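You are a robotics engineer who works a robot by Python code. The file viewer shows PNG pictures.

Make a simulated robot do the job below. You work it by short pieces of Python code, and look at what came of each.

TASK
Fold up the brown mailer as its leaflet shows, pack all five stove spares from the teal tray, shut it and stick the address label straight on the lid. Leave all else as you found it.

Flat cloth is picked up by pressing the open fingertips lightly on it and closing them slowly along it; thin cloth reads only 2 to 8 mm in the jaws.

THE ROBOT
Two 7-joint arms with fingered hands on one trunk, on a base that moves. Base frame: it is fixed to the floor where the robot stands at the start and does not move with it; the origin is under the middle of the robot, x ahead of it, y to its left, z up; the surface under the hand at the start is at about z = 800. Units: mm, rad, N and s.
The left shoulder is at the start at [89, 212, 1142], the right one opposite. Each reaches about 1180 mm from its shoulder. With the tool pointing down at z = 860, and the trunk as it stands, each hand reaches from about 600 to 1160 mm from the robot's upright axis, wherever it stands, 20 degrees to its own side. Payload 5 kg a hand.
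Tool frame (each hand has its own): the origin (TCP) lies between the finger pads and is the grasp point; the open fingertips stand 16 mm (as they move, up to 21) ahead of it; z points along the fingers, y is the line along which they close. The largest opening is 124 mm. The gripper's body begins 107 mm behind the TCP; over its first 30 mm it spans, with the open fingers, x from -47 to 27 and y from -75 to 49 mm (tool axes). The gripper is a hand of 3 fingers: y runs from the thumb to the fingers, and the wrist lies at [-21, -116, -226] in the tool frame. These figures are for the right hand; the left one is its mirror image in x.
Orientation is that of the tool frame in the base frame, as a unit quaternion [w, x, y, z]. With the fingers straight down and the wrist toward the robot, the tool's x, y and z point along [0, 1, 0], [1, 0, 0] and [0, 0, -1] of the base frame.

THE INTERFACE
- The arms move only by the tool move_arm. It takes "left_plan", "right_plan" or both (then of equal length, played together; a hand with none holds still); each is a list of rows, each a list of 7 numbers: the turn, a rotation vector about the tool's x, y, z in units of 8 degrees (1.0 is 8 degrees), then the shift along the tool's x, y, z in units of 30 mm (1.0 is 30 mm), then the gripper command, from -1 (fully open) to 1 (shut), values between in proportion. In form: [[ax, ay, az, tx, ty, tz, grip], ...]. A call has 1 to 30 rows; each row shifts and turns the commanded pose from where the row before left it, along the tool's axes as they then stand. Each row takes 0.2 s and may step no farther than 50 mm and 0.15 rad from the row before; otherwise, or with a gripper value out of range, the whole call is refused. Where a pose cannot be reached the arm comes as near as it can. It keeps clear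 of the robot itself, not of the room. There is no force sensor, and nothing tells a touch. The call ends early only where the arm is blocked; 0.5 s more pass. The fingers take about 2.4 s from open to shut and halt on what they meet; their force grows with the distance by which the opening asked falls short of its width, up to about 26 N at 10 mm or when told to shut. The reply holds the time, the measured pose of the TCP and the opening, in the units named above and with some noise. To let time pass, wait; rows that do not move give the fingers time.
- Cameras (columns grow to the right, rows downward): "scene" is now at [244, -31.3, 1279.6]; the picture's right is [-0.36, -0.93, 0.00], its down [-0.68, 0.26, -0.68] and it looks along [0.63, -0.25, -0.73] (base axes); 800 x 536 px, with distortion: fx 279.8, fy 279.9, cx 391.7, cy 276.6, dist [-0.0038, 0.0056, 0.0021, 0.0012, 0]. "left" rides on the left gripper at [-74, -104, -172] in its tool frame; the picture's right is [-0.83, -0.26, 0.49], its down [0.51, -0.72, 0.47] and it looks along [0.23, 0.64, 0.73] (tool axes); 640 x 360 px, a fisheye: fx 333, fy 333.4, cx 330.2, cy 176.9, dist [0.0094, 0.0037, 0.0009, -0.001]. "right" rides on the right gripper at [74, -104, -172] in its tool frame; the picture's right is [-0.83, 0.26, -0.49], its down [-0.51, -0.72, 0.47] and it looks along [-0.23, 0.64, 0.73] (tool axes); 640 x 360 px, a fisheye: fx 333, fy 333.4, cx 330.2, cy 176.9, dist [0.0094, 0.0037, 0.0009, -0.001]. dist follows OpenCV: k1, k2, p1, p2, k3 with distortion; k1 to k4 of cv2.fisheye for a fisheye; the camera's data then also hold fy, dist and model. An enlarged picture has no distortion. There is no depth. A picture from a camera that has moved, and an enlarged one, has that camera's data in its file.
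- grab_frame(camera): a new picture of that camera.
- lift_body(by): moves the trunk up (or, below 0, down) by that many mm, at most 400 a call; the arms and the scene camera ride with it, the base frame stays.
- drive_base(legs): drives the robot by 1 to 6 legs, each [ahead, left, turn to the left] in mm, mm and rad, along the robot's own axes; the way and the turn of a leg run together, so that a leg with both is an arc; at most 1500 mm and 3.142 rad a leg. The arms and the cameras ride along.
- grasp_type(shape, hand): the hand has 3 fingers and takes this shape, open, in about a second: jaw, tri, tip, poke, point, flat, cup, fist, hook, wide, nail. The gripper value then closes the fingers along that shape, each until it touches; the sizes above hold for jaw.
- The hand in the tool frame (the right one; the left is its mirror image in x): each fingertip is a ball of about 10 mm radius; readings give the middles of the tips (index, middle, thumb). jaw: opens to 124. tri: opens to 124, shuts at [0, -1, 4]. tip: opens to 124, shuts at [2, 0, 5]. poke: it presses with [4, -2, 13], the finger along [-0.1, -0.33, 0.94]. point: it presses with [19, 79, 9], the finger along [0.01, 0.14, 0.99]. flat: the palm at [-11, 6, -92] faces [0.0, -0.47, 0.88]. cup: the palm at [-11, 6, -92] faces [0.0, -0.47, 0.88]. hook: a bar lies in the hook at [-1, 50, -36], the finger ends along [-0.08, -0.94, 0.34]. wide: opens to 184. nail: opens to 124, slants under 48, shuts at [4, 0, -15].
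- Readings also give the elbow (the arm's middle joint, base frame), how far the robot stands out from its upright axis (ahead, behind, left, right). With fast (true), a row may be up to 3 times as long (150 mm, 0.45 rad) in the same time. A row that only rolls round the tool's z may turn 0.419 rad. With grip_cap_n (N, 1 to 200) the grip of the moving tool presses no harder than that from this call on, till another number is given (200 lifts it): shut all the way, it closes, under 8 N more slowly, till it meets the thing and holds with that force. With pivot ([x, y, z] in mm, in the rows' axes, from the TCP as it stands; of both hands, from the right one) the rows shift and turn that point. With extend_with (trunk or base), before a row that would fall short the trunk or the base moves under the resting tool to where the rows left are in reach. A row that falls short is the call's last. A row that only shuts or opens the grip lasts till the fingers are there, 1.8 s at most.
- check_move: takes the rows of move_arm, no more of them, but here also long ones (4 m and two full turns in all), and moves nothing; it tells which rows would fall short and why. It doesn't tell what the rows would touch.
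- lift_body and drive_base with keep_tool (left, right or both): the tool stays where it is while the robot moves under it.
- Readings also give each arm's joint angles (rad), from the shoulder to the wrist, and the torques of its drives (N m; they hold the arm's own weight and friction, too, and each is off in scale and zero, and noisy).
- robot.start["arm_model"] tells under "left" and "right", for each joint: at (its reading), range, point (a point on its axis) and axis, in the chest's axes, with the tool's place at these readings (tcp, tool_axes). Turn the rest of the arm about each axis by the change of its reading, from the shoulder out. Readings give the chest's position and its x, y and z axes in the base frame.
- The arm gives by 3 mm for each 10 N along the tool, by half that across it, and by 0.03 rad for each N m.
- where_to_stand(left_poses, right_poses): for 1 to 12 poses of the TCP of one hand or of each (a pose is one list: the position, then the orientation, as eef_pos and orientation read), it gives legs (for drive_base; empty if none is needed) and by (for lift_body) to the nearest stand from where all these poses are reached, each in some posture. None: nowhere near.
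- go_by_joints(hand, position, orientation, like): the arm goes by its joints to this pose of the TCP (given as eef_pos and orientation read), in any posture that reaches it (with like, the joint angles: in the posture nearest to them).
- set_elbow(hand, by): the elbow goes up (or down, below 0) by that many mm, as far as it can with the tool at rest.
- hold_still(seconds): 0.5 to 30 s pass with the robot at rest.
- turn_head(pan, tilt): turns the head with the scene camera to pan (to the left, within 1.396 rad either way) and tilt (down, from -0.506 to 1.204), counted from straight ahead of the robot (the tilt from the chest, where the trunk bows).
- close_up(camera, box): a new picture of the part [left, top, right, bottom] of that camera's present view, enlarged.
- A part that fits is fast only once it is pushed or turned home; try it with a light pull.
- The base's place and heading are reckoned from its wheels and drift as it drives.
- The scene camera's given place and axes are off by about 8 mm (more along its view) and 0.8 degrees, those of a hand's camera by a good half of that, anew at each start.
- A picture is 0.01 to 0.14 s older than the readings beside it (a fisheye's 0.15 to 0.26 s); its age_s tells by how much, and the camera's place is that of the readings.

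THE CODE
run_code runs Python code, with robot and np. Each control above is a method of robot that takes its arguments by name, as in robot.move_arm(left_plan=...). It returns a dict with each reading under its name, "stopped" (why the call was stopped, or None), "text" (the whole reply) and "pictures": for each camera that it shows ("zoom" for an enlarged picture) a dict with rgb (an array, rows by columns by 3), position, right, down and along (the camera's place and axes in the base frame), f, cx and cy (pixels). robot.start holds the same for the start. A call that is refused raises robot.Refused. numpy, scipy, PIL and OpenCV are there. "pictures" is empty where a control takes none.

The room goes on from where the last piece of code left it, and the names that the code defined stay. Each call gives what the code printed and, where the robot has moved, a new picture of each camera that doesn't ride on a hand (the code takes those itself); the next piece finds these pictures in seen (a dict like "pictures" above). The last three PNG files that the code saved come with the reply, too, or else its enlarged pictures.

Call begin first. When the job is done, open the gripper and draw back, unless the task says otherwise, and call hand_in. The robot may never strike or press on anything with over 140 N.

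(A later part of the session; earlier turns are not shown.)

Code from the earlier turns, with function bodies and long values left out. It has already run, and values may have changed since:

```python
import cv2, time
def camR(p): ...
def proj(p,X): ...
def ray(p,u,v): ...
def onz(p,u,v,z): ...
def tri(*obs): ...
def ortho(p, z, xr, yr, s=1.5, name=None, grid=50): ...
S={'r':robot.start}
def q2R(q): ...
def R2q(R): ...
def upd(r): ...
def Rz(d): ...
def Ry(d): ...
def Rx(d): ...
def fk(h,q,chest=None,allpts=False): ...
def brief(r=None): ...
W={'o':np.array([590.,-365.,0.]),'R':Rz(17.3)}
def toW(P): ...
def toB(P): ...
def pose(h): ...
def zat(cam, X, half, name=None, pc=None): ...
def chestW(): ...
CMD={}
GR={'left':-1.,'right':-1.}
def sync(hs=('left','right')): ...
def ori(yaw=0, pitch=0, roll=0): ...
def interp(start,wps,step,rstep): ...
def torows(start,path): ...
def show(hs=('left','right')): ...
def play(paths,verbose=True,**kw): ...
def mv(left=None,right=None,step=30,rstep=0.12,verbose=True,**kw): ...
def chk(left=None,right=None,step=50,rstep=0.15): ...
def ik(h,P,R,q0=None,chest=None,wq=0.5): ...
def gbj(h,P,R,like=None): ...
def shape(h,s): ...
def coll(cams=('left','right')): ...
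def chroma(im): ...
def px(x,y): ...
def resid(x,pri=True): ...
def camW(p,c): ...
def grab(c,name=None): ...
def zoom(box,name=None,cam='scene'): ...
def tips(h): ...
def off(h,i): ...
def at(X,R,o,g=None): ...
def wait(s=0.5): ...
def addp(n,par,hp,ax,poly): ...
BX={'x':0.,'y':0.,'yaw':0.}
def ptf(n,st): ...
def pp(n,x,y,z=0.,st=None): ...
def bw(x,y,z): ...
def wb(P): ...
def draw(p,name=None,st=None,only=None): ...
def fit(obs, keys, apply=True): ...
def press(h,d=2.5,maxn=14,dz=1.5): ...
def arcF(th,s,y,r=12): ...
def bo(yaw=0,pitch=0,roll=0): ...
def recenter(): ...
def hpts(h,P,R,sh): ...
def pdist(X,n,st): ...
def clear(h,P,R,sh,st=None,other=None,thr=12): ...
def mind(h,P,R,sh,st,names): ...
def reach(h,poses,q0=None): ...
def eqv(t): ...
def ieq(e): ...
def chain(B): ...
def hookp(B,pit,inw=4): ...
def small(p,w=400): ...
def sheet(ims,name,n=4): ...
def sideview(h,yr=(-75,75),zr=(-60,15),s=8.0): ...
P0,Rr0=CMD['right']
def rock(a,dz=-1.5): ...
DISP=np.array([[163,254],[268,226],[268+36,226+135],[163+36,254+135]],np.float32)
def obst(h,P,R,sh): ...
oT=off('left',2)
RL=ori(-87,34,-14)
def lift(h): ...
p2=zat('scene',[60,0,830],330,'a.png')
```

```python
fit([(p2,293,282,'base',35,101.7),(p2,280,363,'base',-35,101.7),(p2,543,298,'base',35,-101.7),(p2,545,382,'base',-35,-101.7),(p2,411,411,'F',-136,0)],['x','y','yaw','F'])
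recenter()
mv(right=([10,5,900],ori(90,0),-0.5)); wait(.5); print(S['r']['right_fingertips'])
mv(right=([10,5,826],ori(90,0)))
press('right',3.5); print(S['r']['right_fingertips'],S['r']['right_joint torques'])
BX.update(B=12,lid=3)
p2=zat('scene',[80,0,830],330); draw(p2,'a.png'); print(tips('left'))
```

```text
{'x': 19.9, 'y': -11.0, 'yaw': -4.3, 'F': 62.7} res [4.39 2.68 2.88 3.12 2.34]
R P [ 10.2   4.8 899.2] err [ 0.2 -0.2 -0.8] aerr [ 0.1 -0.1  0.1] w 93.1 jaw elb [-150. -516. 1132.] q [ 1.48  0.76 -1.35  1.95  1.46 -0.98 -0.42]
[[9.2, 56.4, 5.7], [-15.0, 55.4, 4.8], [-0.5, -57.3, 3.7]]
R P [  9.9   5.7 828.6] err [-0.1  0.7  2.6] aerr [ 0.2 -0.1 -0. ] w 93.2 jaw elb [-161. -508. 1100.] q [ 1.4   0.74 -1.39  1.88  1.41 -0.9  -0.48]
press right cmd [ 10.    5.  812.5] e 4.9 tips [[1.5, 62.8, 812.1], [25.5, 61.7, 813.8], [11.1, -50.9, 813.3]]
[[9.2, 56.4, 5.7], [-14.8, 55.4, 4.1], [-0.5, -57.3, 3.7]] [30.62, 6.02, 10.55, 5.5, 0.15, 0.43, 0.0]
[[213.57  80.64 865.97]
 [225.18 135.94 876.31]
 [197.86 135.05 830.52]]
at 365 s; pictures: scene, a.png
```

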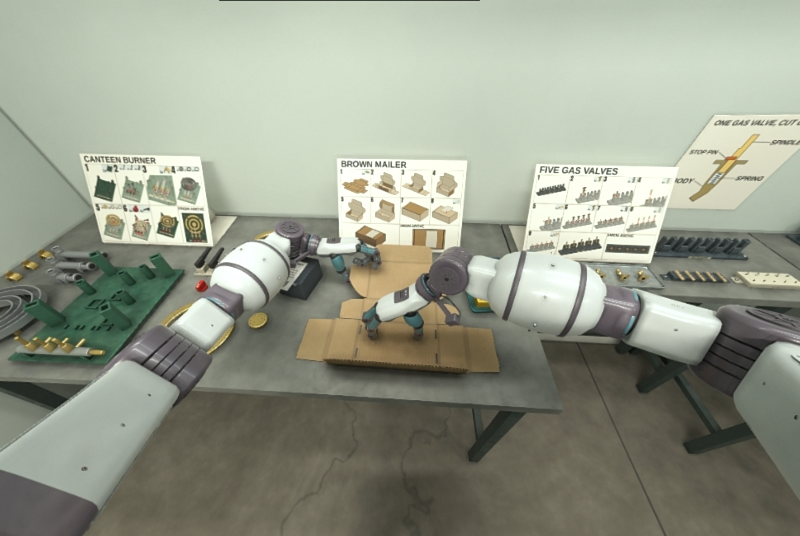

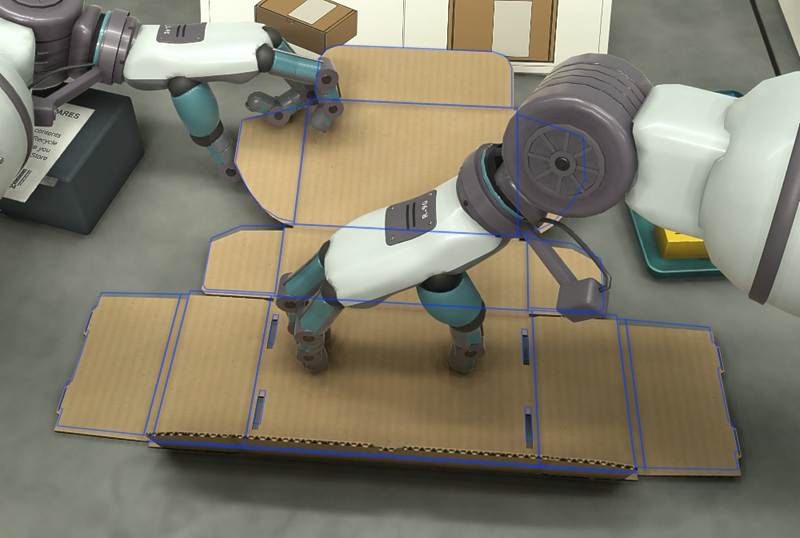

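```python
def old2B(xy): return toB(Rz(4.3)@(np.array([xy[0],xy[1],0.])-[19.9,-11,0]))
DISPb=[old2B(p) for p in DISP]; LABb=[old2B(p) for p in [[129,284],[239,252],[258,319],[148,351]]]
LEAFb=(old2B([385,0])+[0,0,800],W['R']@Rz(4.3)@np.array([-0.785,0.03,0.62]))
TRAYb=[old2B(p) for p in [[104,-224],[333,-216],[338,-355],[109,-363]]]
def obst(h,P,R,sh):
    X,r,nm=hpts(h,np.array(P,float),R,sh); out=[]
    for n,poly,top in(('disp',DISPb,883),('label',LABb,886),('tray',TRAYb,835)):
        poly=np.array([toW(p)[:2] for p in poly],np.float32)
        d2=np.array([max(0,-cv2.pointPolygonTest(poly,(float(a),float(b)),True)) for a,b in X[:,:2]])
        d=np.hypot(d2,np.maximum(0,X[:,2]-top))-r; i=d.argmin()
        if d[i]<60: out.append(f'{n}/{nm[i]}:{d[i]:.0f}')
    d=(X-toW(LEAFb[0]))@(W['R'].T@LEAFb[1])-r; i=d.argmin()
    if d[i]<60: out.append(f'leaflet/{nm[i]}:{d[i]:.0f}')
    return ' '.join(out)
fit([(p2,272,332,'base',35,101.7),(p2,258,411,'base',-35,101.7),(p2,525,349,'base',35,-101.7),(p2,529,429,'base',-35,-101.7),(p2,391,450,'F',-136,0)],['x','y','yaw','F'])
RL0=CMD['left'][1]
def dhook(B):
    st=dict(BX,B=B,lid=0.45*eqv(B)-2,Dl=0.4*eqv(B)); phi=B+st['lid']
    X=pp('lid',208,132,-13+0.55*st['Dl'],st)
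    return at(X,Ry(-(phi-15)*0.85)@RL0,oT),st
for B in(12,25,40,55,70,85):
    w,st=dhook(B); print(B,w[0],clear('left',w[0],w[1],'nail',st,(CMD['right'][0],CMD['right'][1],-0.5)),obst('left',w[0],w[1],'nail')); reach('left',[w],S['r']['left_joint angles'])
    print('   holder',clear('right',CMD['right'][0],CMD['right'][1],-0.5,st))
print(CMD['left'][0])
```

```text
{'x': -4.2, 'y': -0.4, 'yaw': -0.0, 'F': 69.7} res [1.11 0.9  0.76 0.3  1.64]
12 [211.15  94.6  829.52] Dl/t1:-2 Dl/t2:2 table/t1:4 Dl/m1:6 Dl/m2:6 lid/i2:8 Dl/t0:10 other:palm/i0:161 disp/wrist:8 label/wrist:10
[211.  95. 830.] e 0.0 [ 1.23  0.41 -0.78  0.9   2.06 -1.32 -1.35] elb [-202.  375. 1015.] wr [232. 321. 943.]
   holder base/i2:-5 base/m2:-5 base/t2:-3 table/m2:-3 base/i1:5
25 [198.12  94.6  868.46] Dl/t1:-1 Dl/t2:2 Dl/m1:5 Dl/m2:5 lid/i2:9 Dl/t0:10 table/t1:39 other:palm/i0:130 disp/cam:44 label/cam:39
[198.  95. 868.] e 0.0 [ 1.14  0.5  -0.71  1.17  2.03 -1.2  -1.44] elb [-242.  415.  999.] wr [191. 321. 984.]
   holder base/i2:-5 base/m2:-5 base/t2:-3 table/m2:-3 base/i1:5
40 [174.68  94.62 902.87] Dl/t1:0 Dl/t2:2 Dl/m1:3 Dl/m2:3 lid/i2:8 Dl/t0:10 table/t1:72 other:palm/i0:97 label/cam:53
[175.  95. 903.] e 0.0 [ 1.04  0.57 -0.63  1.4   2.   -1.1  -1.55] elb [-285.  444.  983.] wr [ 139.  321. 1013.]
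   holder base/i2:-5 base/m2:-5 base/t2:-3 table/m2:-3 base/i1:5
55 [142.67  94.64 929.46] Dl/t1:1 Dl/m1:2 Dl/m2:2 Dl/t2:2 lid/i2:8 Dl/t0:10 other:palm/i0:66 table/t1:97 
[143.  95. 929.] e 0.0 [ 0.91  0.62 -0.54  1.61  1.97 -1.01 -1.7 ] elb [-334.  461.  963.] wr [  82.  321. 1028.]
   holder base/i2:-5 base/m2:-5 base/t2:-3 table/m2:-3 base/i1:5
70 [104.61  94.67 946.2 ] Dl/m1:0 Dl/m2:0 Dl/t1:1 Dl/t2:2 lid/i2:7 Dl/t0:9 lid/m1:11 other:palm/i1:40 table/cam:110 
[105.  95. 946.] e 0.0 [ 0.75  0.63 -0.41  1.77  1.93 -0.97 -1.89] elb [-388.  464.  937.] wr [  22.  321. 1027.]
   holder base/i2:-5 base/m2:-5 base/t2:-3 table/m2:-3 base/i1:5
85 [ 63.46  94.7  951.79] Dl/m1:-2 Dl/m2:-2 Dl/t1:2 Dl/t2:2 lid/i2:7 Dl/t0:10 lid/m1:10 T/m1:12 other:palm/i1:25 table/cam:85 
[ 63.  95. 952.] e 0.0 [ 0.58  0.58 -0.27  1.9   1.91 -0.98 -2.13] elb [-448.  444.  903.] wr [ -36.  321. 1010.]
   holder T/wrist:-30 T/flange:-14 lid/flange:-13 lid/wrist:-7 base/i2:-5 base/m2:-5 Dr/flange:-4 lid/palm:-4 base/t2:-3 table/m2:-3 Dr/wrist:0 base/i1:5 T/palm:8
[207.49  95.25 835.1 ]
at 365 s; pictures: none, as the robot has not moved
```

```python
mv(left=[dhook(B)[0] for B in(15,20,25,30,35,40,45)],step=8); 
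BX.update(dhook(45)[1]); p2=zat('scene',[80,0,880],330); draw(p2,'a.png')
mv(left=[dhook(B)[0] for B in(50,55,60,65,70,76)],step=8); wait(.5)
BX.update(dhook(76)[1]); p2=zat('scene',[80,0,880],330); draw(p2,'b.png'); pl=zat('left',[80,100,880],200); draw(pl,'c.png')
```

```text
L P [162.8  95.7 913.3] err [-2.   1.1  0.6] aerr [-0.2 -0.  -0.2] w 46.1 nail elb [-301.  460.  985.] q [ 1.01  0.61 -0.64  1.48  2.03 -1.04 -1.61]
L P [ 87.6  96.5 951.2] err [-0.7  1.9  1.4] aerr [ 0.  0. -0.] w 46.2 nail elb [-404.  489.  947.] q [ 0.73  0.69 -0.45  1.83  2.01 -0.89 -2.01]
at 372 s; pictures: scene, a.png, b.png, c.png
```

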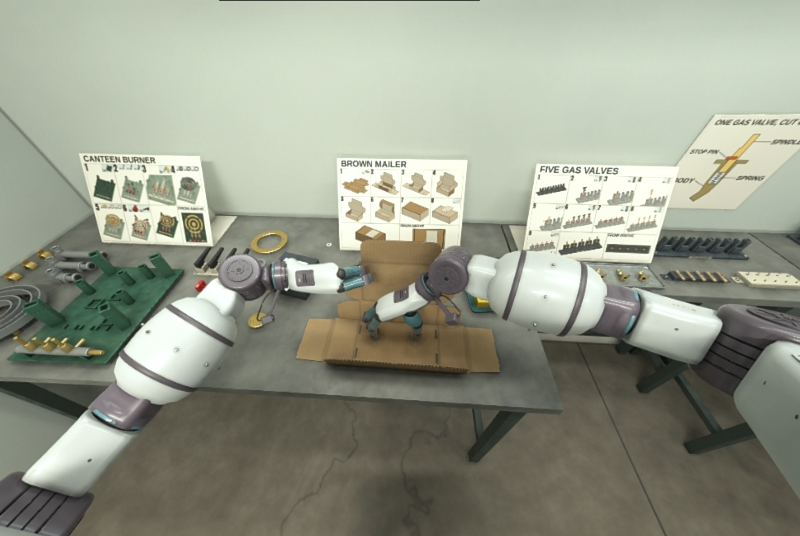

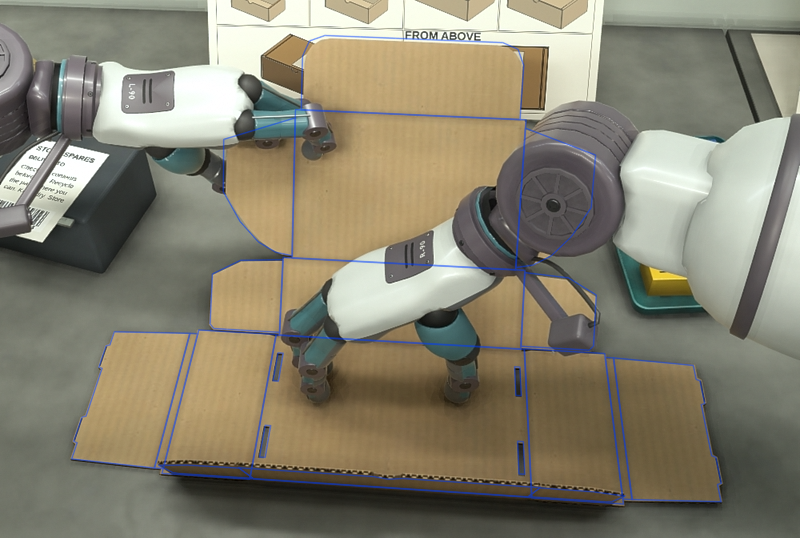

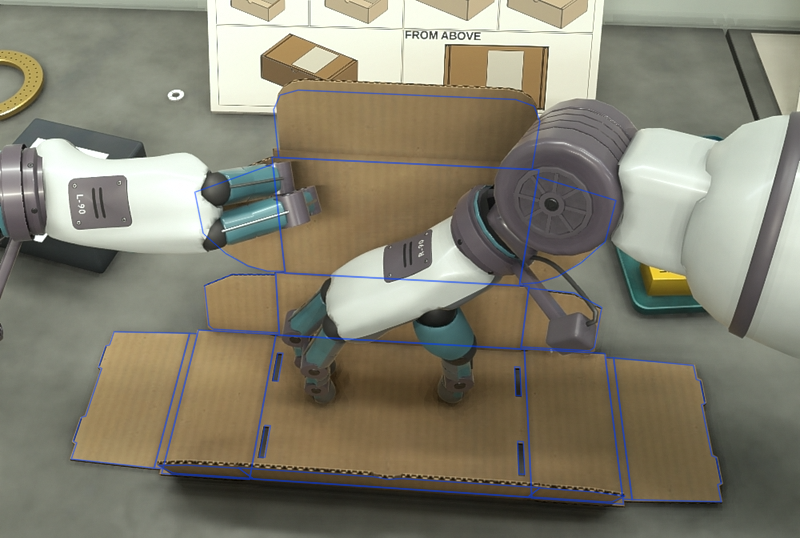

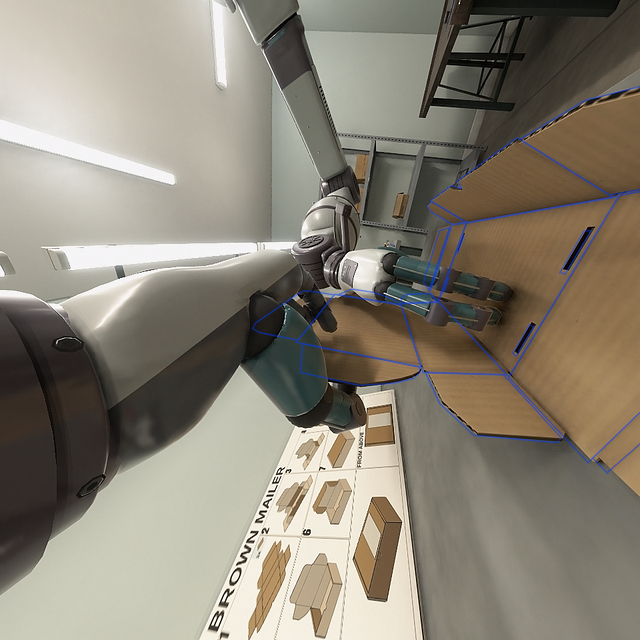

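```python
mv(left=[dhook(B)[0] for B in(65,55,45,38)],step=8); wait(.5)
P,R=CMD['left']; mv(left=(P+[0,90,10],R),step=12); wait(.5)
BX.update(B=42,lid=-2,Dl=0)
p2=zat('scene',[80,0,880],330); draw(p2,'b.png'); pl=zat('left',[150,100,860],200); draw(pl,'c.png')
```

```text
L P [178.   98.2 899.1] err [-0.4  3.6  0.4] aerr [-0.2  0.1 -0.2] w 46.3 nail elb [-277.  447.  989.] q [ 1.06  0.58 -0.66  1.38  2.03 -1.1  -1.54]
L P [179.4 187.5 909.8] err [1.1 2.9 1.1] aerr [-0.2  0.  -0.2] w 46.3 nail elb [-289.  477. 1007.] q [ 1.07  0.65 -0.6   1.31  2.1  -1.22 -1.61]
at 380 s; pictures: scene, b.png, c.png
```

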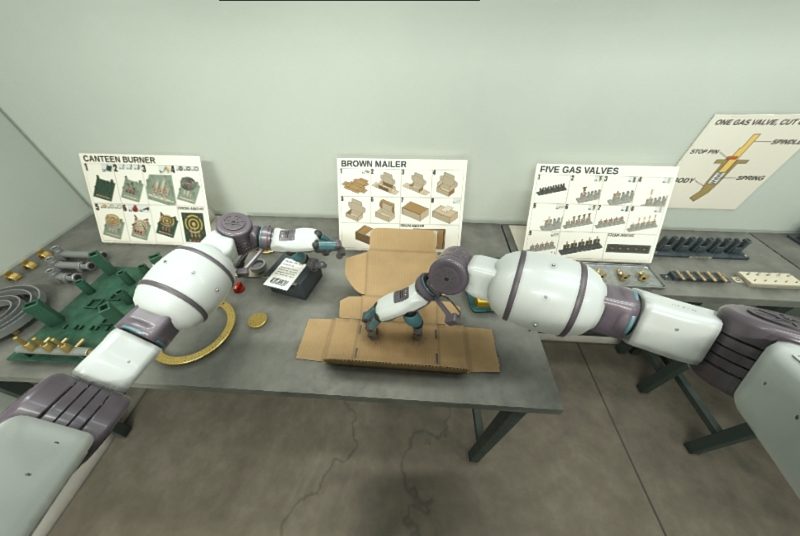

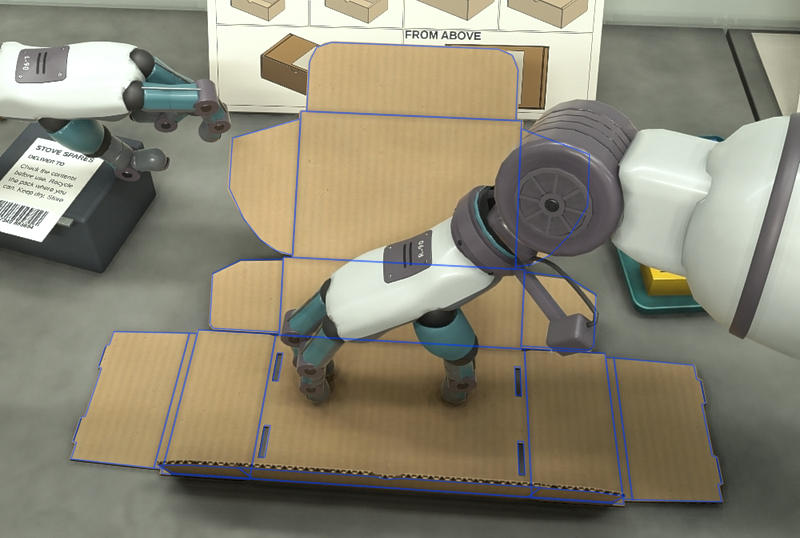

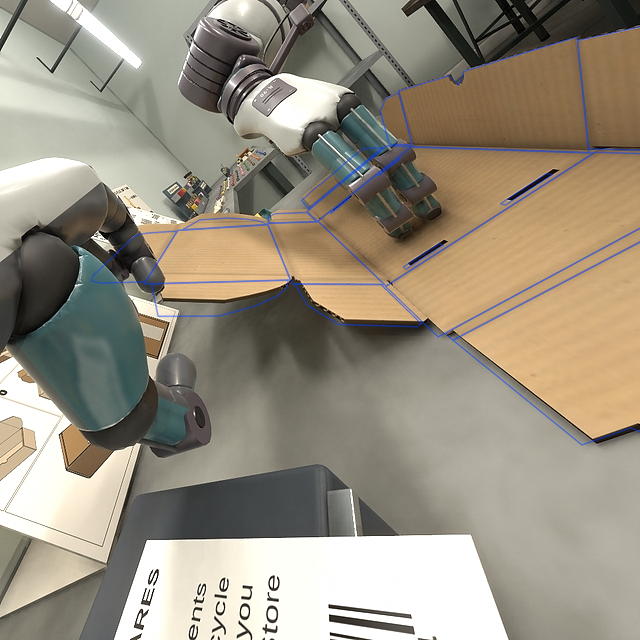

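```python
BX.update(B=42,lid=1,Dl=5)
res=[]
st=dict(BX,B=137,lid=-15)
for yaw in(70,80,90):
    for rol in(-40,-30,-20):
      for xx in(-30,-20,-10,0):
       for yy in(0,):
        R=ori(yaw,0,rol); P=[xx-4,yy,818]
        a=mind('right',P,R,-0.5,st,['F','eFr']); b=mind('right',P,R,-0.5,st,['lid','T','Dr','B'])
        res.append((round(min(a,b),1),round(a),round(b),yaw,rol,xx))
res.sort(reverse=True); print(*res[:8],sep='\n')
oL=np.array([-6,5,5.])
for R,nm in((ori(-100,25,-42),'a'),):
  for X in([270,190,980],[250,150,925],[225,110,875],[200,60,848],[170,45,845]):
    w=at(X,R,oL); print(X,clear('left',w[0],R,'shut',BX,thr=20),obst('left',w[0],R,'shut')); reach('left',[w],S['r']['left_joint angles'])
```

```text
(np.float64(2.2), 2, 7, 80, -30, -30)
(np.float64(2.1), 2, 4, 80, -40, -10)
(np.float64(1.9), 4, 2, 90, -40, 0)
(np.float64(-1.8), 10, -2, 80, -30, -20)
(np.float64(-2.8), -3, 2, 70, -30, -30)
(np.float64(-3.0), -3, 11, 90, -40, -10)
(np.float64(-4.4), -4, -4, 90, -30, -30)
(np.float64(-4.5), 10, -5, 80, -40, 0)
[270, 190, 980] table/m2:156 leaflet/wrist:59
[277. 195. 978.] e 72.5 [ 1.76  0.2  -1.55  0.16  2.56 -1.93 -1.27] elb [ -80.  280. 1198.] wr [ 345.  369. 1110.]
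[250, 150, 925] table/m2:101 leaflet/wrist:42
[257. 155. 923.] e 61.3 [ 1.67  0.16 -1.29  0.16  2.31 -1.9  -1.28] elb [ -83.  260. 1168.] wr [ 339.  332. 1054.]
[225, 110, 875] table/m2:51 leaflet/wrist:32
[232. 115. 873.] e 49.2 [ 1.61  0.12 -1.22  0.16  2.23 -1.86 -1.3 ] elb [ -88.  240. 1141.] wr [ 329.  293. 1001.]
[200, 60, 848] table/m2:24 leaflet/wrist:36
[207.  65. 846.] e 34.1 [ 1.57  0.06 -1.15  0.16  2.16 -1.83 -1.3 ] elb [ -92.  215. 1123.] wr [321. 245. 967.]
[170, 45, 845] T/i0:3 lid/i0:5 T/palm:7 lid/i1:11 lid/palm:14 lid/i2:20 table/m2:21 leaflet/wrist:58
[177.  50. 843.] e 12.1 [ 1.53  0.04 -0.95  0.16  1.96 -1.86 -1.29] elb [ -95.  206. 1115.] wr [316. 228. 951.]
at 380 s; pictures: none, as the robot has not moved
```

```python
def arcB(th,s,y,r=13):
    t=np.radians(th); return bw(67.5+s*np.cos(t)+r*np.sin(t),y,802+s*np.sin(t)-r*np.cos(t))
q0=np.array([1.3,0.3,-0.7,0.9,2.0,-1.5,-1.3])
for yaw in(-60,-70,-80,-90):
  for pit in(0,15,30):
    for rol in(-35,-45,-55):
        R=ori(yaw,pit,rol); o=[]
        for X in([245,150,925],[195,60,848]):
            w=at(X,R,oL); q,e=ik('left',w[0],R,q0); o.append((round(e),round(q[5],2),round(mind('left',w[0],R,'shut',BX,['lid','T','Dl']))))
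        w=at(arcB(90,52,40),R,oL); X_,r_,n_=hpts('left',w[0],R,'shut'); sel=[i for i,n in enumerate(n_) if n[1:]!='2']
        st=dict(BX,B=90,lid=0); d=min((pdist(X_[sel],n,st)-r_[sel]).min() for n in('B','lid','T','Dl','eBl'))
        if o[0][0]<2 and o[1][0]<2: print(yaw,pit,rol,o,round(d))
```

```text
-60 0 -35 [(0, np.float64(-1.58), 40), (0, np.float64(-1.41), 0)] 1
-60 15 -35 [(0, np.float64(-1.39), 42), (0, np.float64(-1.22), -2)] -5
-60 15 -45 [(0, np.float64(-1.5), 42), (0, np.float64(-1.31), 13)] -4
-60 15 -55 [(0, np.float64(-1.63), 42), (0, np.float64(-1.42), 27)] -3
-60 30 -35 [(0, np.float64(-1.2), 42), (0, np.float64(-1.04), -7)] -16
-60 30 -45 [(0, np.float64(-1.27), 41), (0, np.float64(-1.11), 6)] -14
-60 30 -55 [(0, np.float64(-1.35), 40), (0, np.float64(-1.17), 19)] -12
-70 0 -35 [(0, np.float64(-1.73), 36), (0, np.float64(-1.55), 3)] 5
-70 15 -35 [(0, np.float64(-1.57), 42), (0, np.float64(-1.39), 0)] 1
-70 15 -45 [(1, np.float64(-1.74), 42), (0, np.float64(-1.51), 20)] 3
-70 30 -35 [(0, np.float64(-1.41), 42), (0, np.float64(-1.24), -1)] -6
-70 30 -45 [(0, np.float64(-1.5), 42), (0, np.float64(-1.32), 16)] -4
-70 30 -55 [(0, np.float64(-1.61), 42), (0, np.float64(-1.4), 31)] -4
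-80 30 -35 [(0, np.float64(-1.64), 42), (0, np.float64(-1.45), 2)] 1
at 380 s; pictures: none, as the robot has not moved
```

```python
recenter()
RH=ori(82,-2,-35); PH=np.array([-20,5,818.])
print([(RH@np.array(t)).round(1) for t in S['r']['right_fingertips']]); reach('right',[(PH,RH)],S['r']['right_joint angles'])
print(clear('right',PH,RH,-0.5,dict(BX,B=137,lid=-15)))
mv(right=[(CMD['right'][0]+[0,0,30],None),(PH+[0,0,25],RH),(PH+[0,0,7],RH)],step=15)
press('right',4)
P,R=CMD['left']; mv(left=[(P+[0,30,100],R),([200,230,1060],ori(-70,10,-20))])
shape('left','jaw'); wait(.5); mv(left=(None,None,1.)); wait(.5); print(S['r']['left_fingertips'])
RL=ori(-70,10,-42)
path=[at(X,RL,oL) for X in([255,190,1000],[248,150,925],[225,100,875],[195,55,848])]
for w in path: print(clear('left',w[0],RL,'shut',BX,thr=20),obst('left',w[0],RL,'shut'))
chk(left=path)
```

```text
[array([  5.4,  55.2, -10.4]), array([24.3, 51.5,  3.9]), array([ -7.1, -54. ,  -2.3])]
[-20.   5. 818.] e 0.0 [ 1.03  0.74 -1.26  2.22  0.27 -1.03 -0.08] elb [-244. -518.  999.] wr [-148.  -86. 1018.]
base/i2:-5 table/i2:-3 base/i1:1 F/i0:2 base/t2:4 F/t0:6 base/m2:9 F/t1:10 F/palm:11 lid/m0:11 lid/m1:11 lid/palm:11 T/flange:12 T/palm:12
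R P [-21.7   5.2 825.5] err [-1.7  0.2  0.5] aerr [ 0.2  0.2 -0. ] w 93.4 jaw elb [-206. -524. 1042.] q [ 1.2   0.77 -1.43  2.24  0.26 -1.01  0.06]
press right cmd [-20.   5. 819.] e 4.2 tips [[-15.4, 61.0, 814.5], [4.2, 58.8, 827.6], [-27.7, -51.2, 820.4]]
L P [ 201.1  233.2 1060.9] err [1.1 3.2 0.9] aerr [-0.1  0.2  0. ] w 46.3 nail elb [-192.  489. 1155.] q [ 1.54  0.68 -0.88  1.18  1.93 -1.5  -0.73]
left jaw [[-8.7, 69.6, 4.8], [16.0, 64.6, 6.6], [-2.2, -71.4, 2.0]] 119.8 None
L P [ 201.5  232.9 1060.6] err [1.5 2.9 0.6] aerr [-0.1  0.2 -0.1] w 0.0 jaw elb [-194.  490. 1158.] q [ 1.53  0.68 -0.88  1.19  1.93 -1.5  -0.73]
[[-9.8, 4.8, 4.8], [15.5, 1.1, 3.5], [0.2, -5.3, 1.9]]
table/m2:176 
table/m2:101 
table/m2:51 
T/palm:12 T/i0:15 Dl/t0:17 lid/i0:19 table/m2:24 
left hand would fall short: row 2 (row 2: the arm is stretched; short by 12.0 mm and 0.0 rad; another posture of the arm reaches the last pose; with extend_with the robot looks for a place from which the rows are in reach)
left fingertips at the last pose, as now bent (base frame): [[801.0, -289.0, 851.0], [818.0, -278.0, 835.0], [805.0, -276.0, 845.0]]
at 394 s; pictures: scene
```

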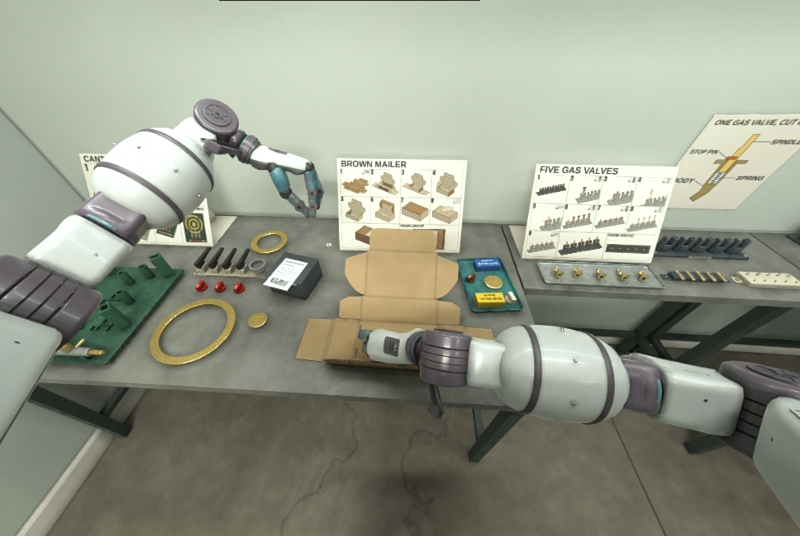

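```python
RH=ori(82,1.8,-35); mv(right=(CMD['right'][0]+[0,0,3],RH)); press('right',4.5)
RL=ori(-68,10,-42)
path=[at(X,RL,oL) for X in([220,200,990],[225,165,925],[212,110,872],[192,55,846])]
for w in path: print(clear('left',w[0],RL,'shut',BX,thr=25),obst('left',w[0],RL,'shut'))
t=chk(left=path)
if 'every row' in t:
    mv(left=path,step=15); wait(.5)
    p2=zat('scene',[80,30,880],330); draw(p2,'b.png'); pl=zat('left',[150,60,860],150); draw(pl,'c.png')
```

```text
R P [-20.5   6.7 823.1] err [-0.5  1.7  1.1] aerr [ 0.  -0.  -0.1] w 94.3 jaw elb [-219. -537. 1045.] q [ 1.18  0.8  -1.42  2.23  0.26 -0.91  0.05]
press right cmd [-20.    5.  814.5] e 4.8 tips [[-19.0, 61.5, 813.6], [0.1, 59.2, 826.6], [-26.2, -51.3, 813.9]]
table/m2:166 
Dl/i2:24 table/m2:101 
lid/i0:20 Dl/i0:21 Dl/i1:21 T/i0:21 lid/i1:21 T/i1:22 Dl/t1:25 table/m2:48 
T/palm:11 Dl/t0:14 T/i0:14 lid/i0:18 Dl/t1:20 table/m2:22 lid/palm:24 lid/t0:24 lid/t1:24 lid/i1:25 disp/wrist:56
every row is in reach
left fingertips at the last pose, as now bent (base frame): [[802.0, -287.0, 847.0], [815.0, -280.0, 833.0], [805.0, -276.0, 842.0]]
L P [197.8  67.  845.1] err [1.4 4.  0.1] aerr [ 0.1 -0.   0. ] w 0.0 jaw elb [-150.  343. 1057.] q [ 1.38  0.33 -0.96  0.78  1.97 -1.45 -0.76]
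at 404 s; pictures: scene, b.png, c.png
```

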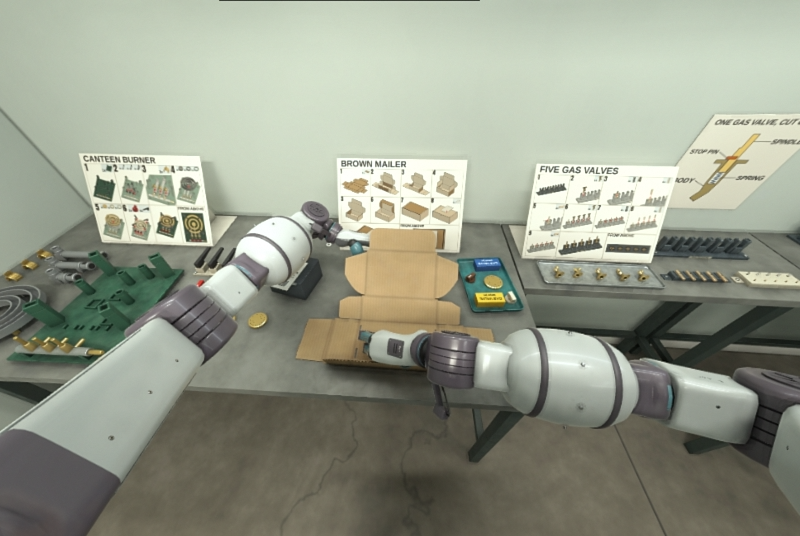

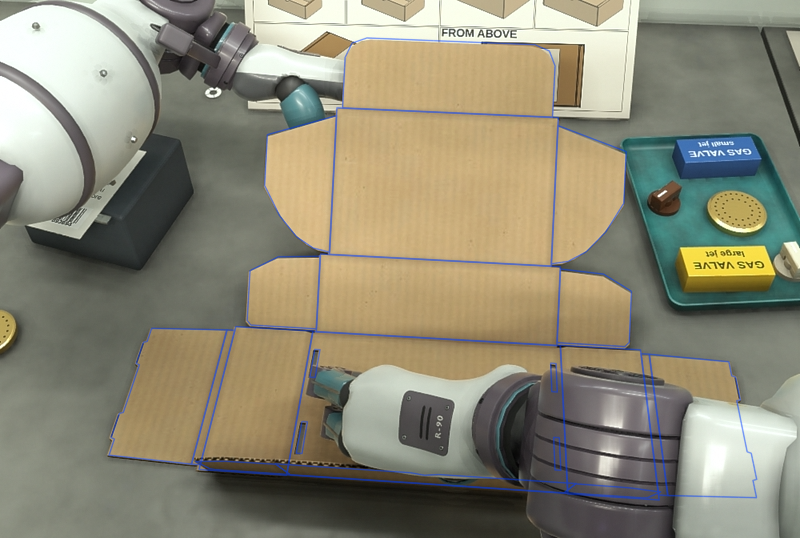

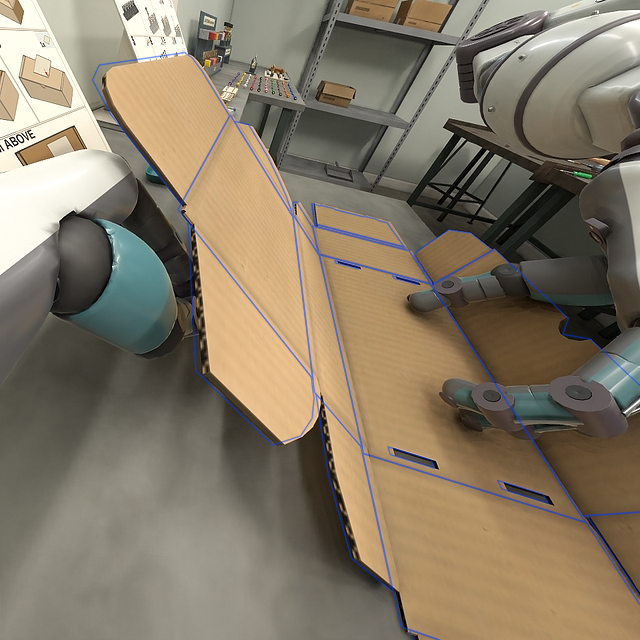

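```python
for B in(65,80,100,120,137):
    st=dict(BX,B=B,lid=(3 if B<120 else -12)); w=at(arcB(B,52,30),RL,oL)
    print(B,clear('left',w[0],RL,'shut',st,(CMD['right'][0],CMD['right'][1],-0.5),thr=8))
mv(left=[at([150,40,843],RL,oL)]+[at(arcB(B,52,30),RL,oL) for B in(60,70,80,90,100)],step=8); wait(.5)
BX.update(B=100,lid=3)
p2=zat('scene',[40,30,900],330); draw(p2,'b.png'); pl=zat('left',[60,30,860],170); draw(pl,'c.png'); pr=zat('right',[60,0,900],200); draw(pr,'a.png')
```

```text
65 lid/t0:-3 lid/t1:-3 B/t1:-2 B/t2:-2 Dl/t0:-2 Dl/t1:-2 lid/t2:-1 B/i1:0 B/i2:0 lid/i1:0 lid/i2:0 lid/i0:5 table/m2:20 other:m2/t2:80
80 B/i2:1 B/t1:1 B/t2:1 lid/t1:2 lid/t2:2 B/i1:4 lid/i1:4 lid/i2:4 lid/t0:7 Dl/t0:8 Dl/t1:8 table/m2:27 other:m2/t2:70
100 B/t2:0 B/i2:1 B/t1:5 lid/t1:6 lid/t2:6 lid/i2:7 table/m2:32 other:m2/t2:55
120 B/t2:-1 B/i2:2 B/m2:8 table/m2:30 other:m2/t2:38
137 B/t2:-2 B/i2:2 B/m2:2 other:m2/t2:23 table/m2:23
L P [ 76.8  40.9 854. ] err [ 1.   2.9 -0.5] aerr [-0.  -0.1  0.2] w 0.0 jaw elb [-235.  439. 1014.] q [ 1.2   0.56 -0.97  1.36  1.96 -1.25 -0.51]
at 410 s; pictures: scene, b.png, c.png, a.png
```

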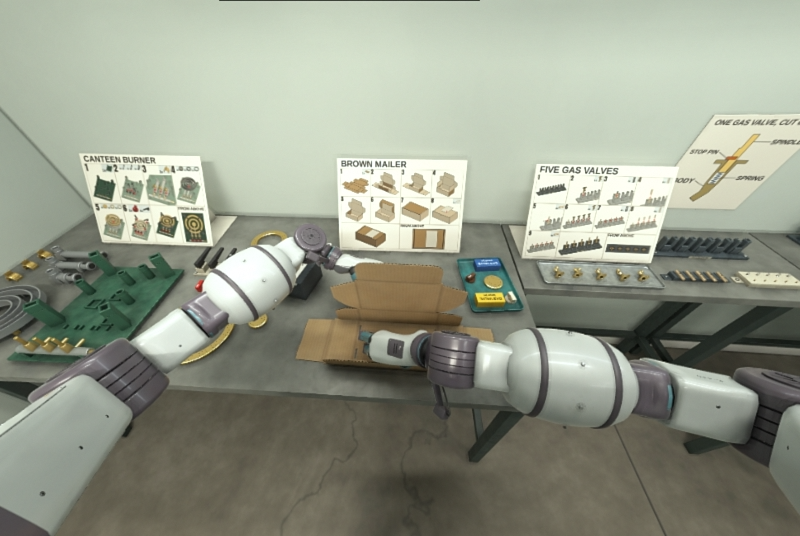

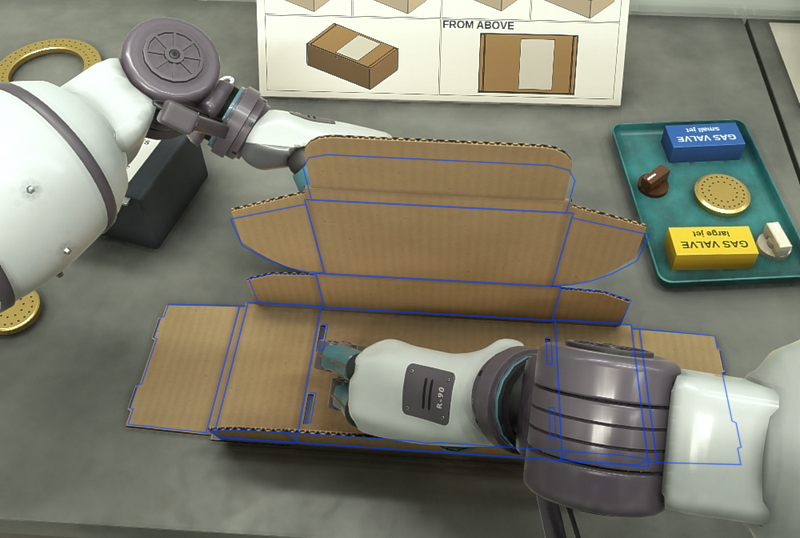

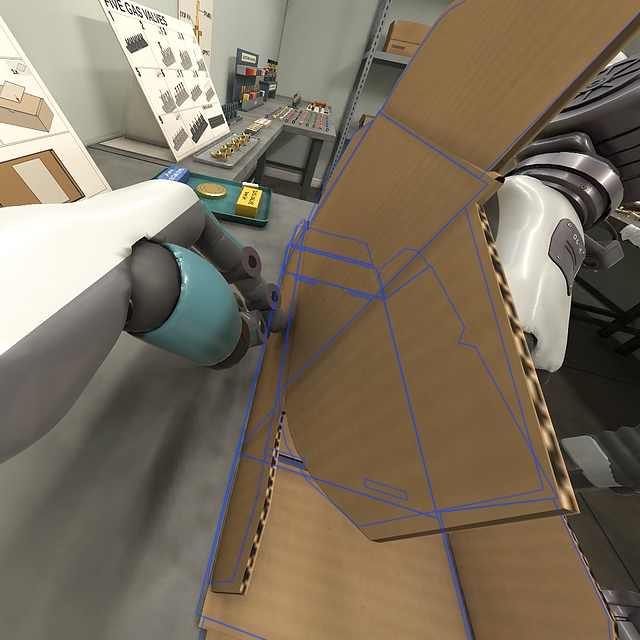

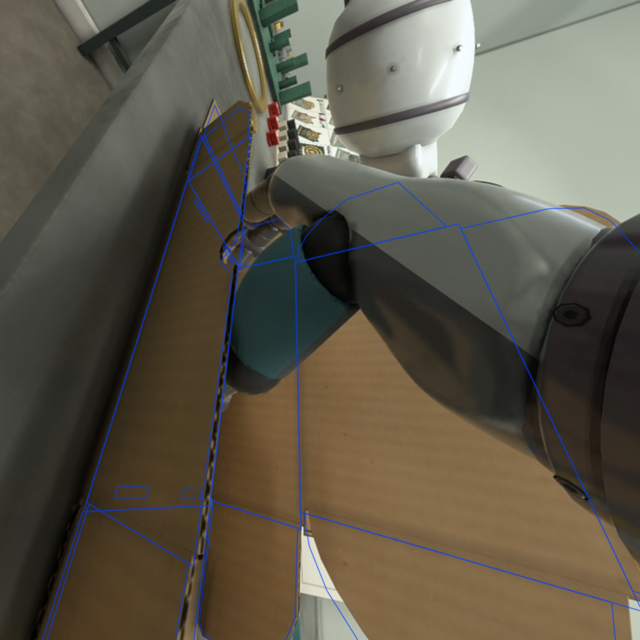

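```python
mv(left=[at(arcB(B,52,30),RL,oL) for B in(110,120,128,134)],step=6); wait(.5)
BX.update(B=134,lid=-5)
pl=zat('left',[60,30,860],170); draw(pl,'a.png')
mv(left=[at(arcB(B,52,30),RL,oL) for B in(120,105,90,75)]+[at([130,50,860],RL,oL)],step=8); wait(1)
BX.update(B=90,lid=0)
p2=zat('scene',[40,30,900],330); draw(p2,'b.png'); pl=zat('left',[60,30,880],190); draw(pl,'c.png')
```

```text
L P [ 46.7  40.1 846.9] err [ 1.5  2.1 -0.5] aerr [-0.   0.1  0.2] w 0.0 jaw elb [-257.  452. 1010.] q [ 1.15  0.61 -0.96  1.46  1.94 -1.22 -0.48]
L P [134.   59.5 859.7] err [-0.5  1.5  0.7] aerr [0.  0.1 0. ] w 0.0 jaw elb [-196.  402. 1031.] q [ 1.27  0.48 -0.95  1.14  1.97 -1.35 -0.6 ]
at 416 s; pictures: scene, a.png, b.png, c.png
```

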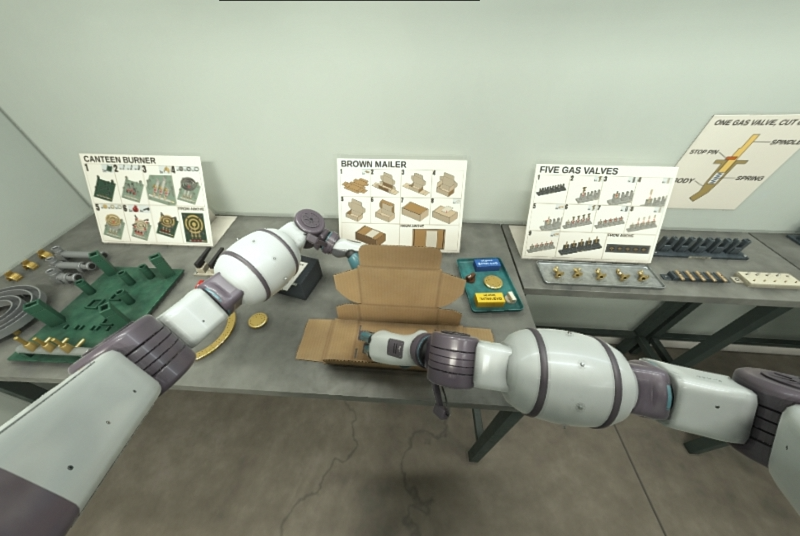

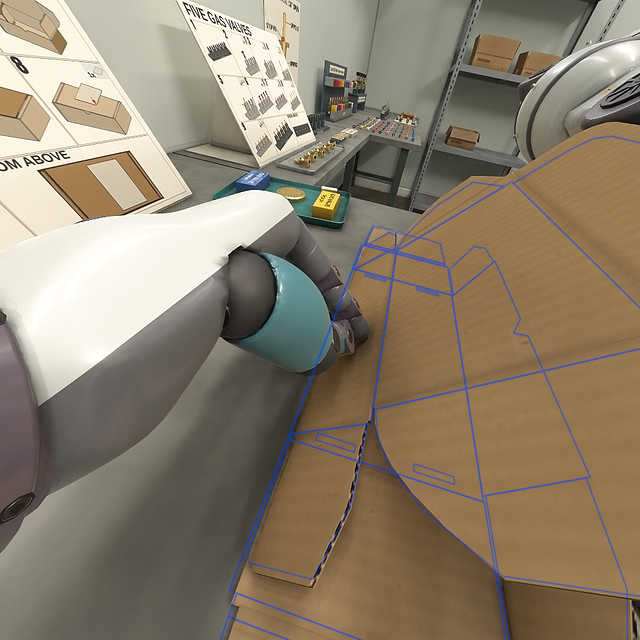

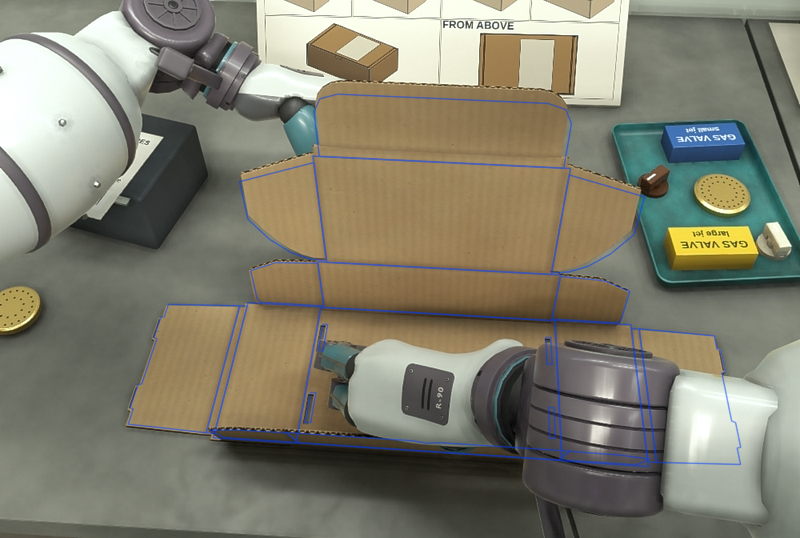

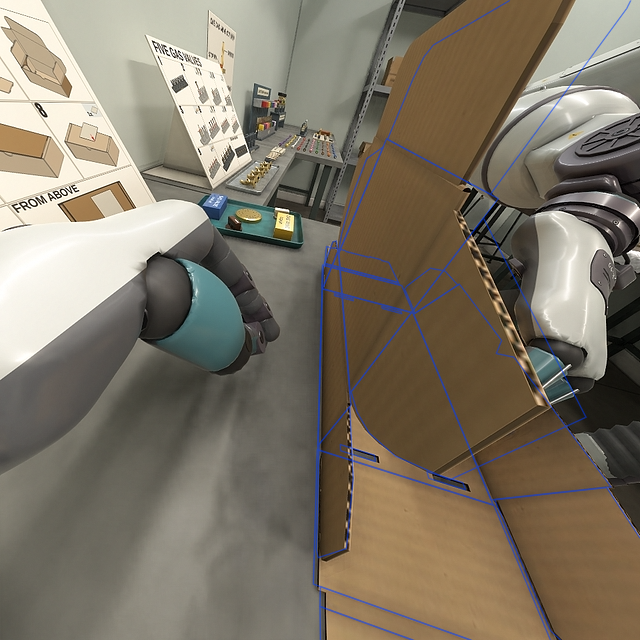

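```python
BX.update(B=89,lid=-2)
mv(left=[at([160,130,900],RL,oL),at([170,240,1000],ori(-68,10,-25),oL),([40,300,1020],ori(-50,10,0)),([-120,200,960],ori(-20,30,0))])
RH=ori(76,0,0); PH=np.array([22,0,818.])
print(clear('right',PH,RH,-0.5,dict(BX,F=134)))
mv(right=[(CMD['right'][0]+[0,0,30],None),(PH+[0,0,25],RH),(PH+[0,0,6],RH)],step=15); press('right',4)
RL=ori(-5,40); oL=np.array([4,5,5.])
w=[at(bw(-140,30,880),RL,oL),at(bw(-120,0,846),RL,oL)]; chk(left=w)
for F in(70,134):
    a=at(arcF(F,50,0,13),RL,oL); print(clear('left',a[0],RL,'shut',dict(BX,F=F),(PH,RH,-0.5),thr=5))
```

```text
L P [-85.5 223.7 973.1] err [34.5 23.7 13.1] aerr [ 2.2  3.6 -6.1] w 0.0 jaw elb [-534.  662. 1237.] q [ 0.61  1.49 -0.73  2.51  0.12 -0.54  1.15]
B/m0:-1 B/m1:-1 lid/m0:-1 lid/m1:-1 base/m2:0 base/i2:1 B/m2:2 base/t2:2 table/m2:3 lid/palm:4 base/i1:11
R P [ 19.9   1.  823.3] err [-2.1  1.  -0.7] aerr [-0.1  0.   0.1] w 91.6 jaw elb [-165. -521. 1098.] q [ 1.38  0.76 -1.4   1.93  1.19 -0.86 -0.13]
press right cmd [ 22.    0.  813.5] e 5.2 tips [[27.0, 56.4, 814.0], [50.1, 50.4, 813.3], [8.0, -54.9, 813.7]]
left hand would fall short: row 1, 2 (row 1: joint 4 at its end (1 is at the shoulder); short by 190.0 mm and 0.314 rad; another posture of the arm reaches the last pose; with extend_with the robot looks for a place from which the rows are in reach)
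left fingertips at the last pose, as now bent (base frame): [[492.0, -349.0, 851.0], [500.0, -327.0, 853.0], [490.0, -336.0, 852.0]]
F/m1:-6 F/m2:-6 F/i1:-2 F/i2:-2 table/t2:27 other:cam/i0:68
F/m2:2 F/i2:3 table/t2:29 other:palm/m0:31
at 428 s; pictures: scene
```

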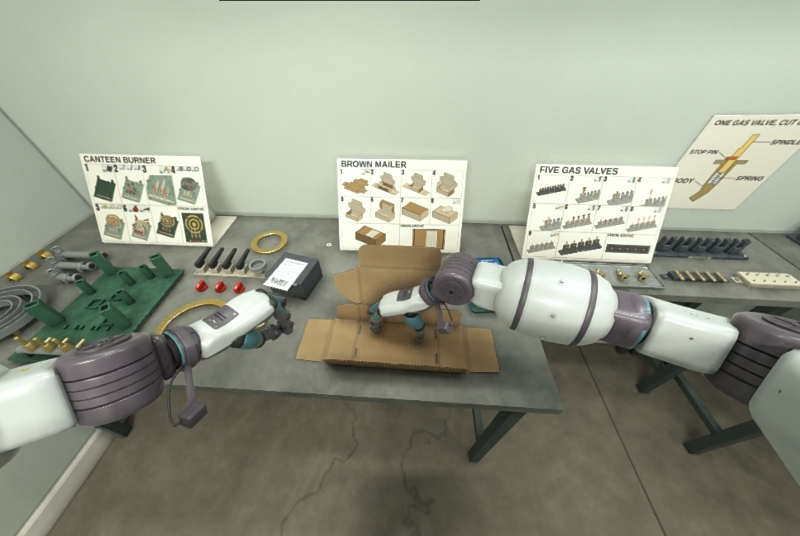

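```python
def play(paths,verbose=True,**kw):
    n=max(len(p) for p in paths.values())
    for h in paths: paths[h]=paths[h]+[paths[h][-1]]*(n-len(paths[h]))
    ok=True
    for i in range(0,n,30):
        a={h+'_plan':torows(CMD[h],paths[h][i:i+30]) for h in paths}
        r=upd(robot.move_arm(**a,**kw))
        for h in paths:
            l=paths[h][i:i+30][-1]; CMD[h]=(l[0],l[1]); GR[h]=l[2]
        bad=[h for h in paths if np.linalg.norm(pose(h)[0]-CMD[h][0])>14]
        extra=[l for l in r['text'].split('\n') if 'short' in l or 'block' in l]
        if r['stopped'] or bad or extra:
            print('STOPPED',r['stopped'],extra); show(list(paths)); sync(bad or list(paths)); raise RuntimeError('move ended short')
    if verbose and ok: show(list(paths))
    return ok
sync(['left'])
oL=np.array([13,3,4.])
for R in(ori(-70,10,30),ori(-60,15,25),ori(-75,0,30)):
    print()
    for F in(55,70,100,134):
        a=at(arcF(F,50,30,13),R,oL); print(clear('left',a[0],R,'shut',dict(BX,F=max(F,70)),(PH,RH,-0.5),thr=5)); reach('left',[a])
```

```text
table/i2:14 other:cam/m0:84
[-120.   29.  832.] e 0.0 [ 0.51  0.79 -0.82  2.41  0.37 -0.9  -0.36] elb [-492.  508.  943.] wr [-250.  145. 1018.]
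F/m1:-4 F/m2:-4 table/i2:23 other:cam/m0:74
[-110.   29.  841.] e 0.0 [ 0.54  0.78 -0.82  2.4   0.4  -0.91 -0.36] elb [-480.  508.  945.] wr [-240.  145. 1027.]
F/m2:0 table/i2:32 other:cam/m0:59
[-85.  29. 850.] e 0.0 [ 0.61  0.77 -0.82  2.37  0.45 -0.93 -0.37] elb [-456.  505.  947.] wr [-215.  145. 1036.]
F/m2:1 table/i2:26 other:i0/m2:38
[-56.  29. 843.] e 0.0 [ 0.66  0.75 -0.83  2.31  0.5  -0.91 -0.39] elb [-438.  499.  946.] wr [-185.  145. 1029.]

F/m1:4 table/i2:16 other:cam/m0:80
[-120.   27.  833.] e 0.0 [ 0.4   0.72 -0.72  2.41  0.33 -0.9  -0.26] elb [-526.  484.  920.] wr [-257.  144. 1012.]
F/m1:-7 F/m2:-7 table/i2:25 other:cam/m0:72
[-110.   27.  842.] e 0.0 [ 0.44  0.72 -0.72  2.41  0.35 -0.91 -0.26] elb [-512.  485.  921.] wr [-247.  144. 1021.]
F/m2:0 F/m1:4 table/i2:34 other:cam/m0:59
[-85.  27. 851.] e 0.0 [ 0.51  0.71 -0.73  2.38  0.4  -0.93 -0.26] elb [-485.  484.  923.] wr [-222.  144. 1030.]
F/m2:1 table/i2:27 other:t0/m0:38
[-55.  27. 844.] e 0.0 [ 0.56  0.7  -0.74  2.31  0.44 -0.91 -0.28] elb [-465.  479.  922.] wr [-192.  144. 1024.]

table/i2:14 other:cam/palm:74
[-120.   29.  832.] e 0.0 [ 0.66  0.76 -0.95  2.42  0.35 -1.1  -0.31] elb [-441.  502.  947.] wr [-241.  117. 1038.]
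F/m1:-4 F/m2:-4 table/i2:23 other:cam/m0:64
[-110.   29.  842.] e 0.0 [ 0.69  0.76 -0.94  2.41  0.38 -1.12 -0.31] elb [-429.  501.  950.] wr [-231.  117. 1047.]
F/m2:0 table/i2:32 other:cam/m0:48
[-85.  29. 850.] e 0.0 [ 0.75  0.74 -0.94  2.38  0.43 -1.12 -0.32] elb [-408.  498.  954.] wr [-206.  117. 1056.]
F/m2:1 table/i2:25 other:t0/m0:38
[-56.  29. 844.] e 0.0 [ 0.78  0.73 -0.93  2.31  0.47 -1.1  -0.35] elb [-393.  492.  954.] wr [-177.  117. 1050.]
at 428 s; pictures: none, as the robot has not moved
```

```python
RL=ori(-70,10,30)
mv(left=[at([-90,150,960],RL,oL),at([-130,40,900],RL,oL),at(arcF(52,52,20,13),RL,oL)],step=20)
mv(left=[at(arcF(F,50,20,13),RL,oL) for F in(65,80,90,100,110,120,128,135)],step=7); wait(.5)
BX.update(F=134); pr=zat('right',[-40,30,840],150); draw(pr,'a.png')
mv(left=[at(arcF(F,50,20,13),RL,oL) for F in(120,105,90,70,60)],step=8); wait(.5)
BX.update(F=91); pr=zat('right',[-20,30,840],170); draw(pr,'b.png'); p2=zat('scene',[20,0,850],300); draw(p2,'c.png')
```

```text
STOPPED None ['left hand out of reach, approached as far as the arm can: row 5 (row 5: joint 4 at its end (1 is at the shoulder); short by 11.0 mm and 0.105 rad)']
L P [-92.7 185.7 964.1] err [ 30.5 166.7 132.7] aerr [-15.8   5.7  18.8] w 0.0 jaw elb [-508.  652. 1204.] q [ 0.8   1.4  -0.87  2.51  0.44 -0.52  0.44]
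Traceback (most recent call last):
  File "code62", line 3, in <module>
    mv(left=[at([-90,150,960],RL,oL),at([-130,40,900],RL,oL),at(arcF(52,52,20,13),RL,oL)],step=20)
    ~~^^^^^^^^^^^^^^^^^^^^^^^^^^^^^^^^^^^^^^^^^^^^^^^^^^^^^^^^^^^^^^^^^^^^^^^^^^^^^^^^^^^^^^^^^^^^
  File "code9", line 77, in mv
    return play(paths,verbose,**kw)
  File "code61", line 14, in play
    print('STOPPED',r['stopped'],extra); show(list(paths)); sync(bad or list(paths)); raise RuntimeError('move ended short')
                                                                                      ^^^^^^^^^^^^^^^^^^^^^^^^^^^^^^^^^^^^^^
RuntimeError: move ended short
at 430 s; pictures: scene
```

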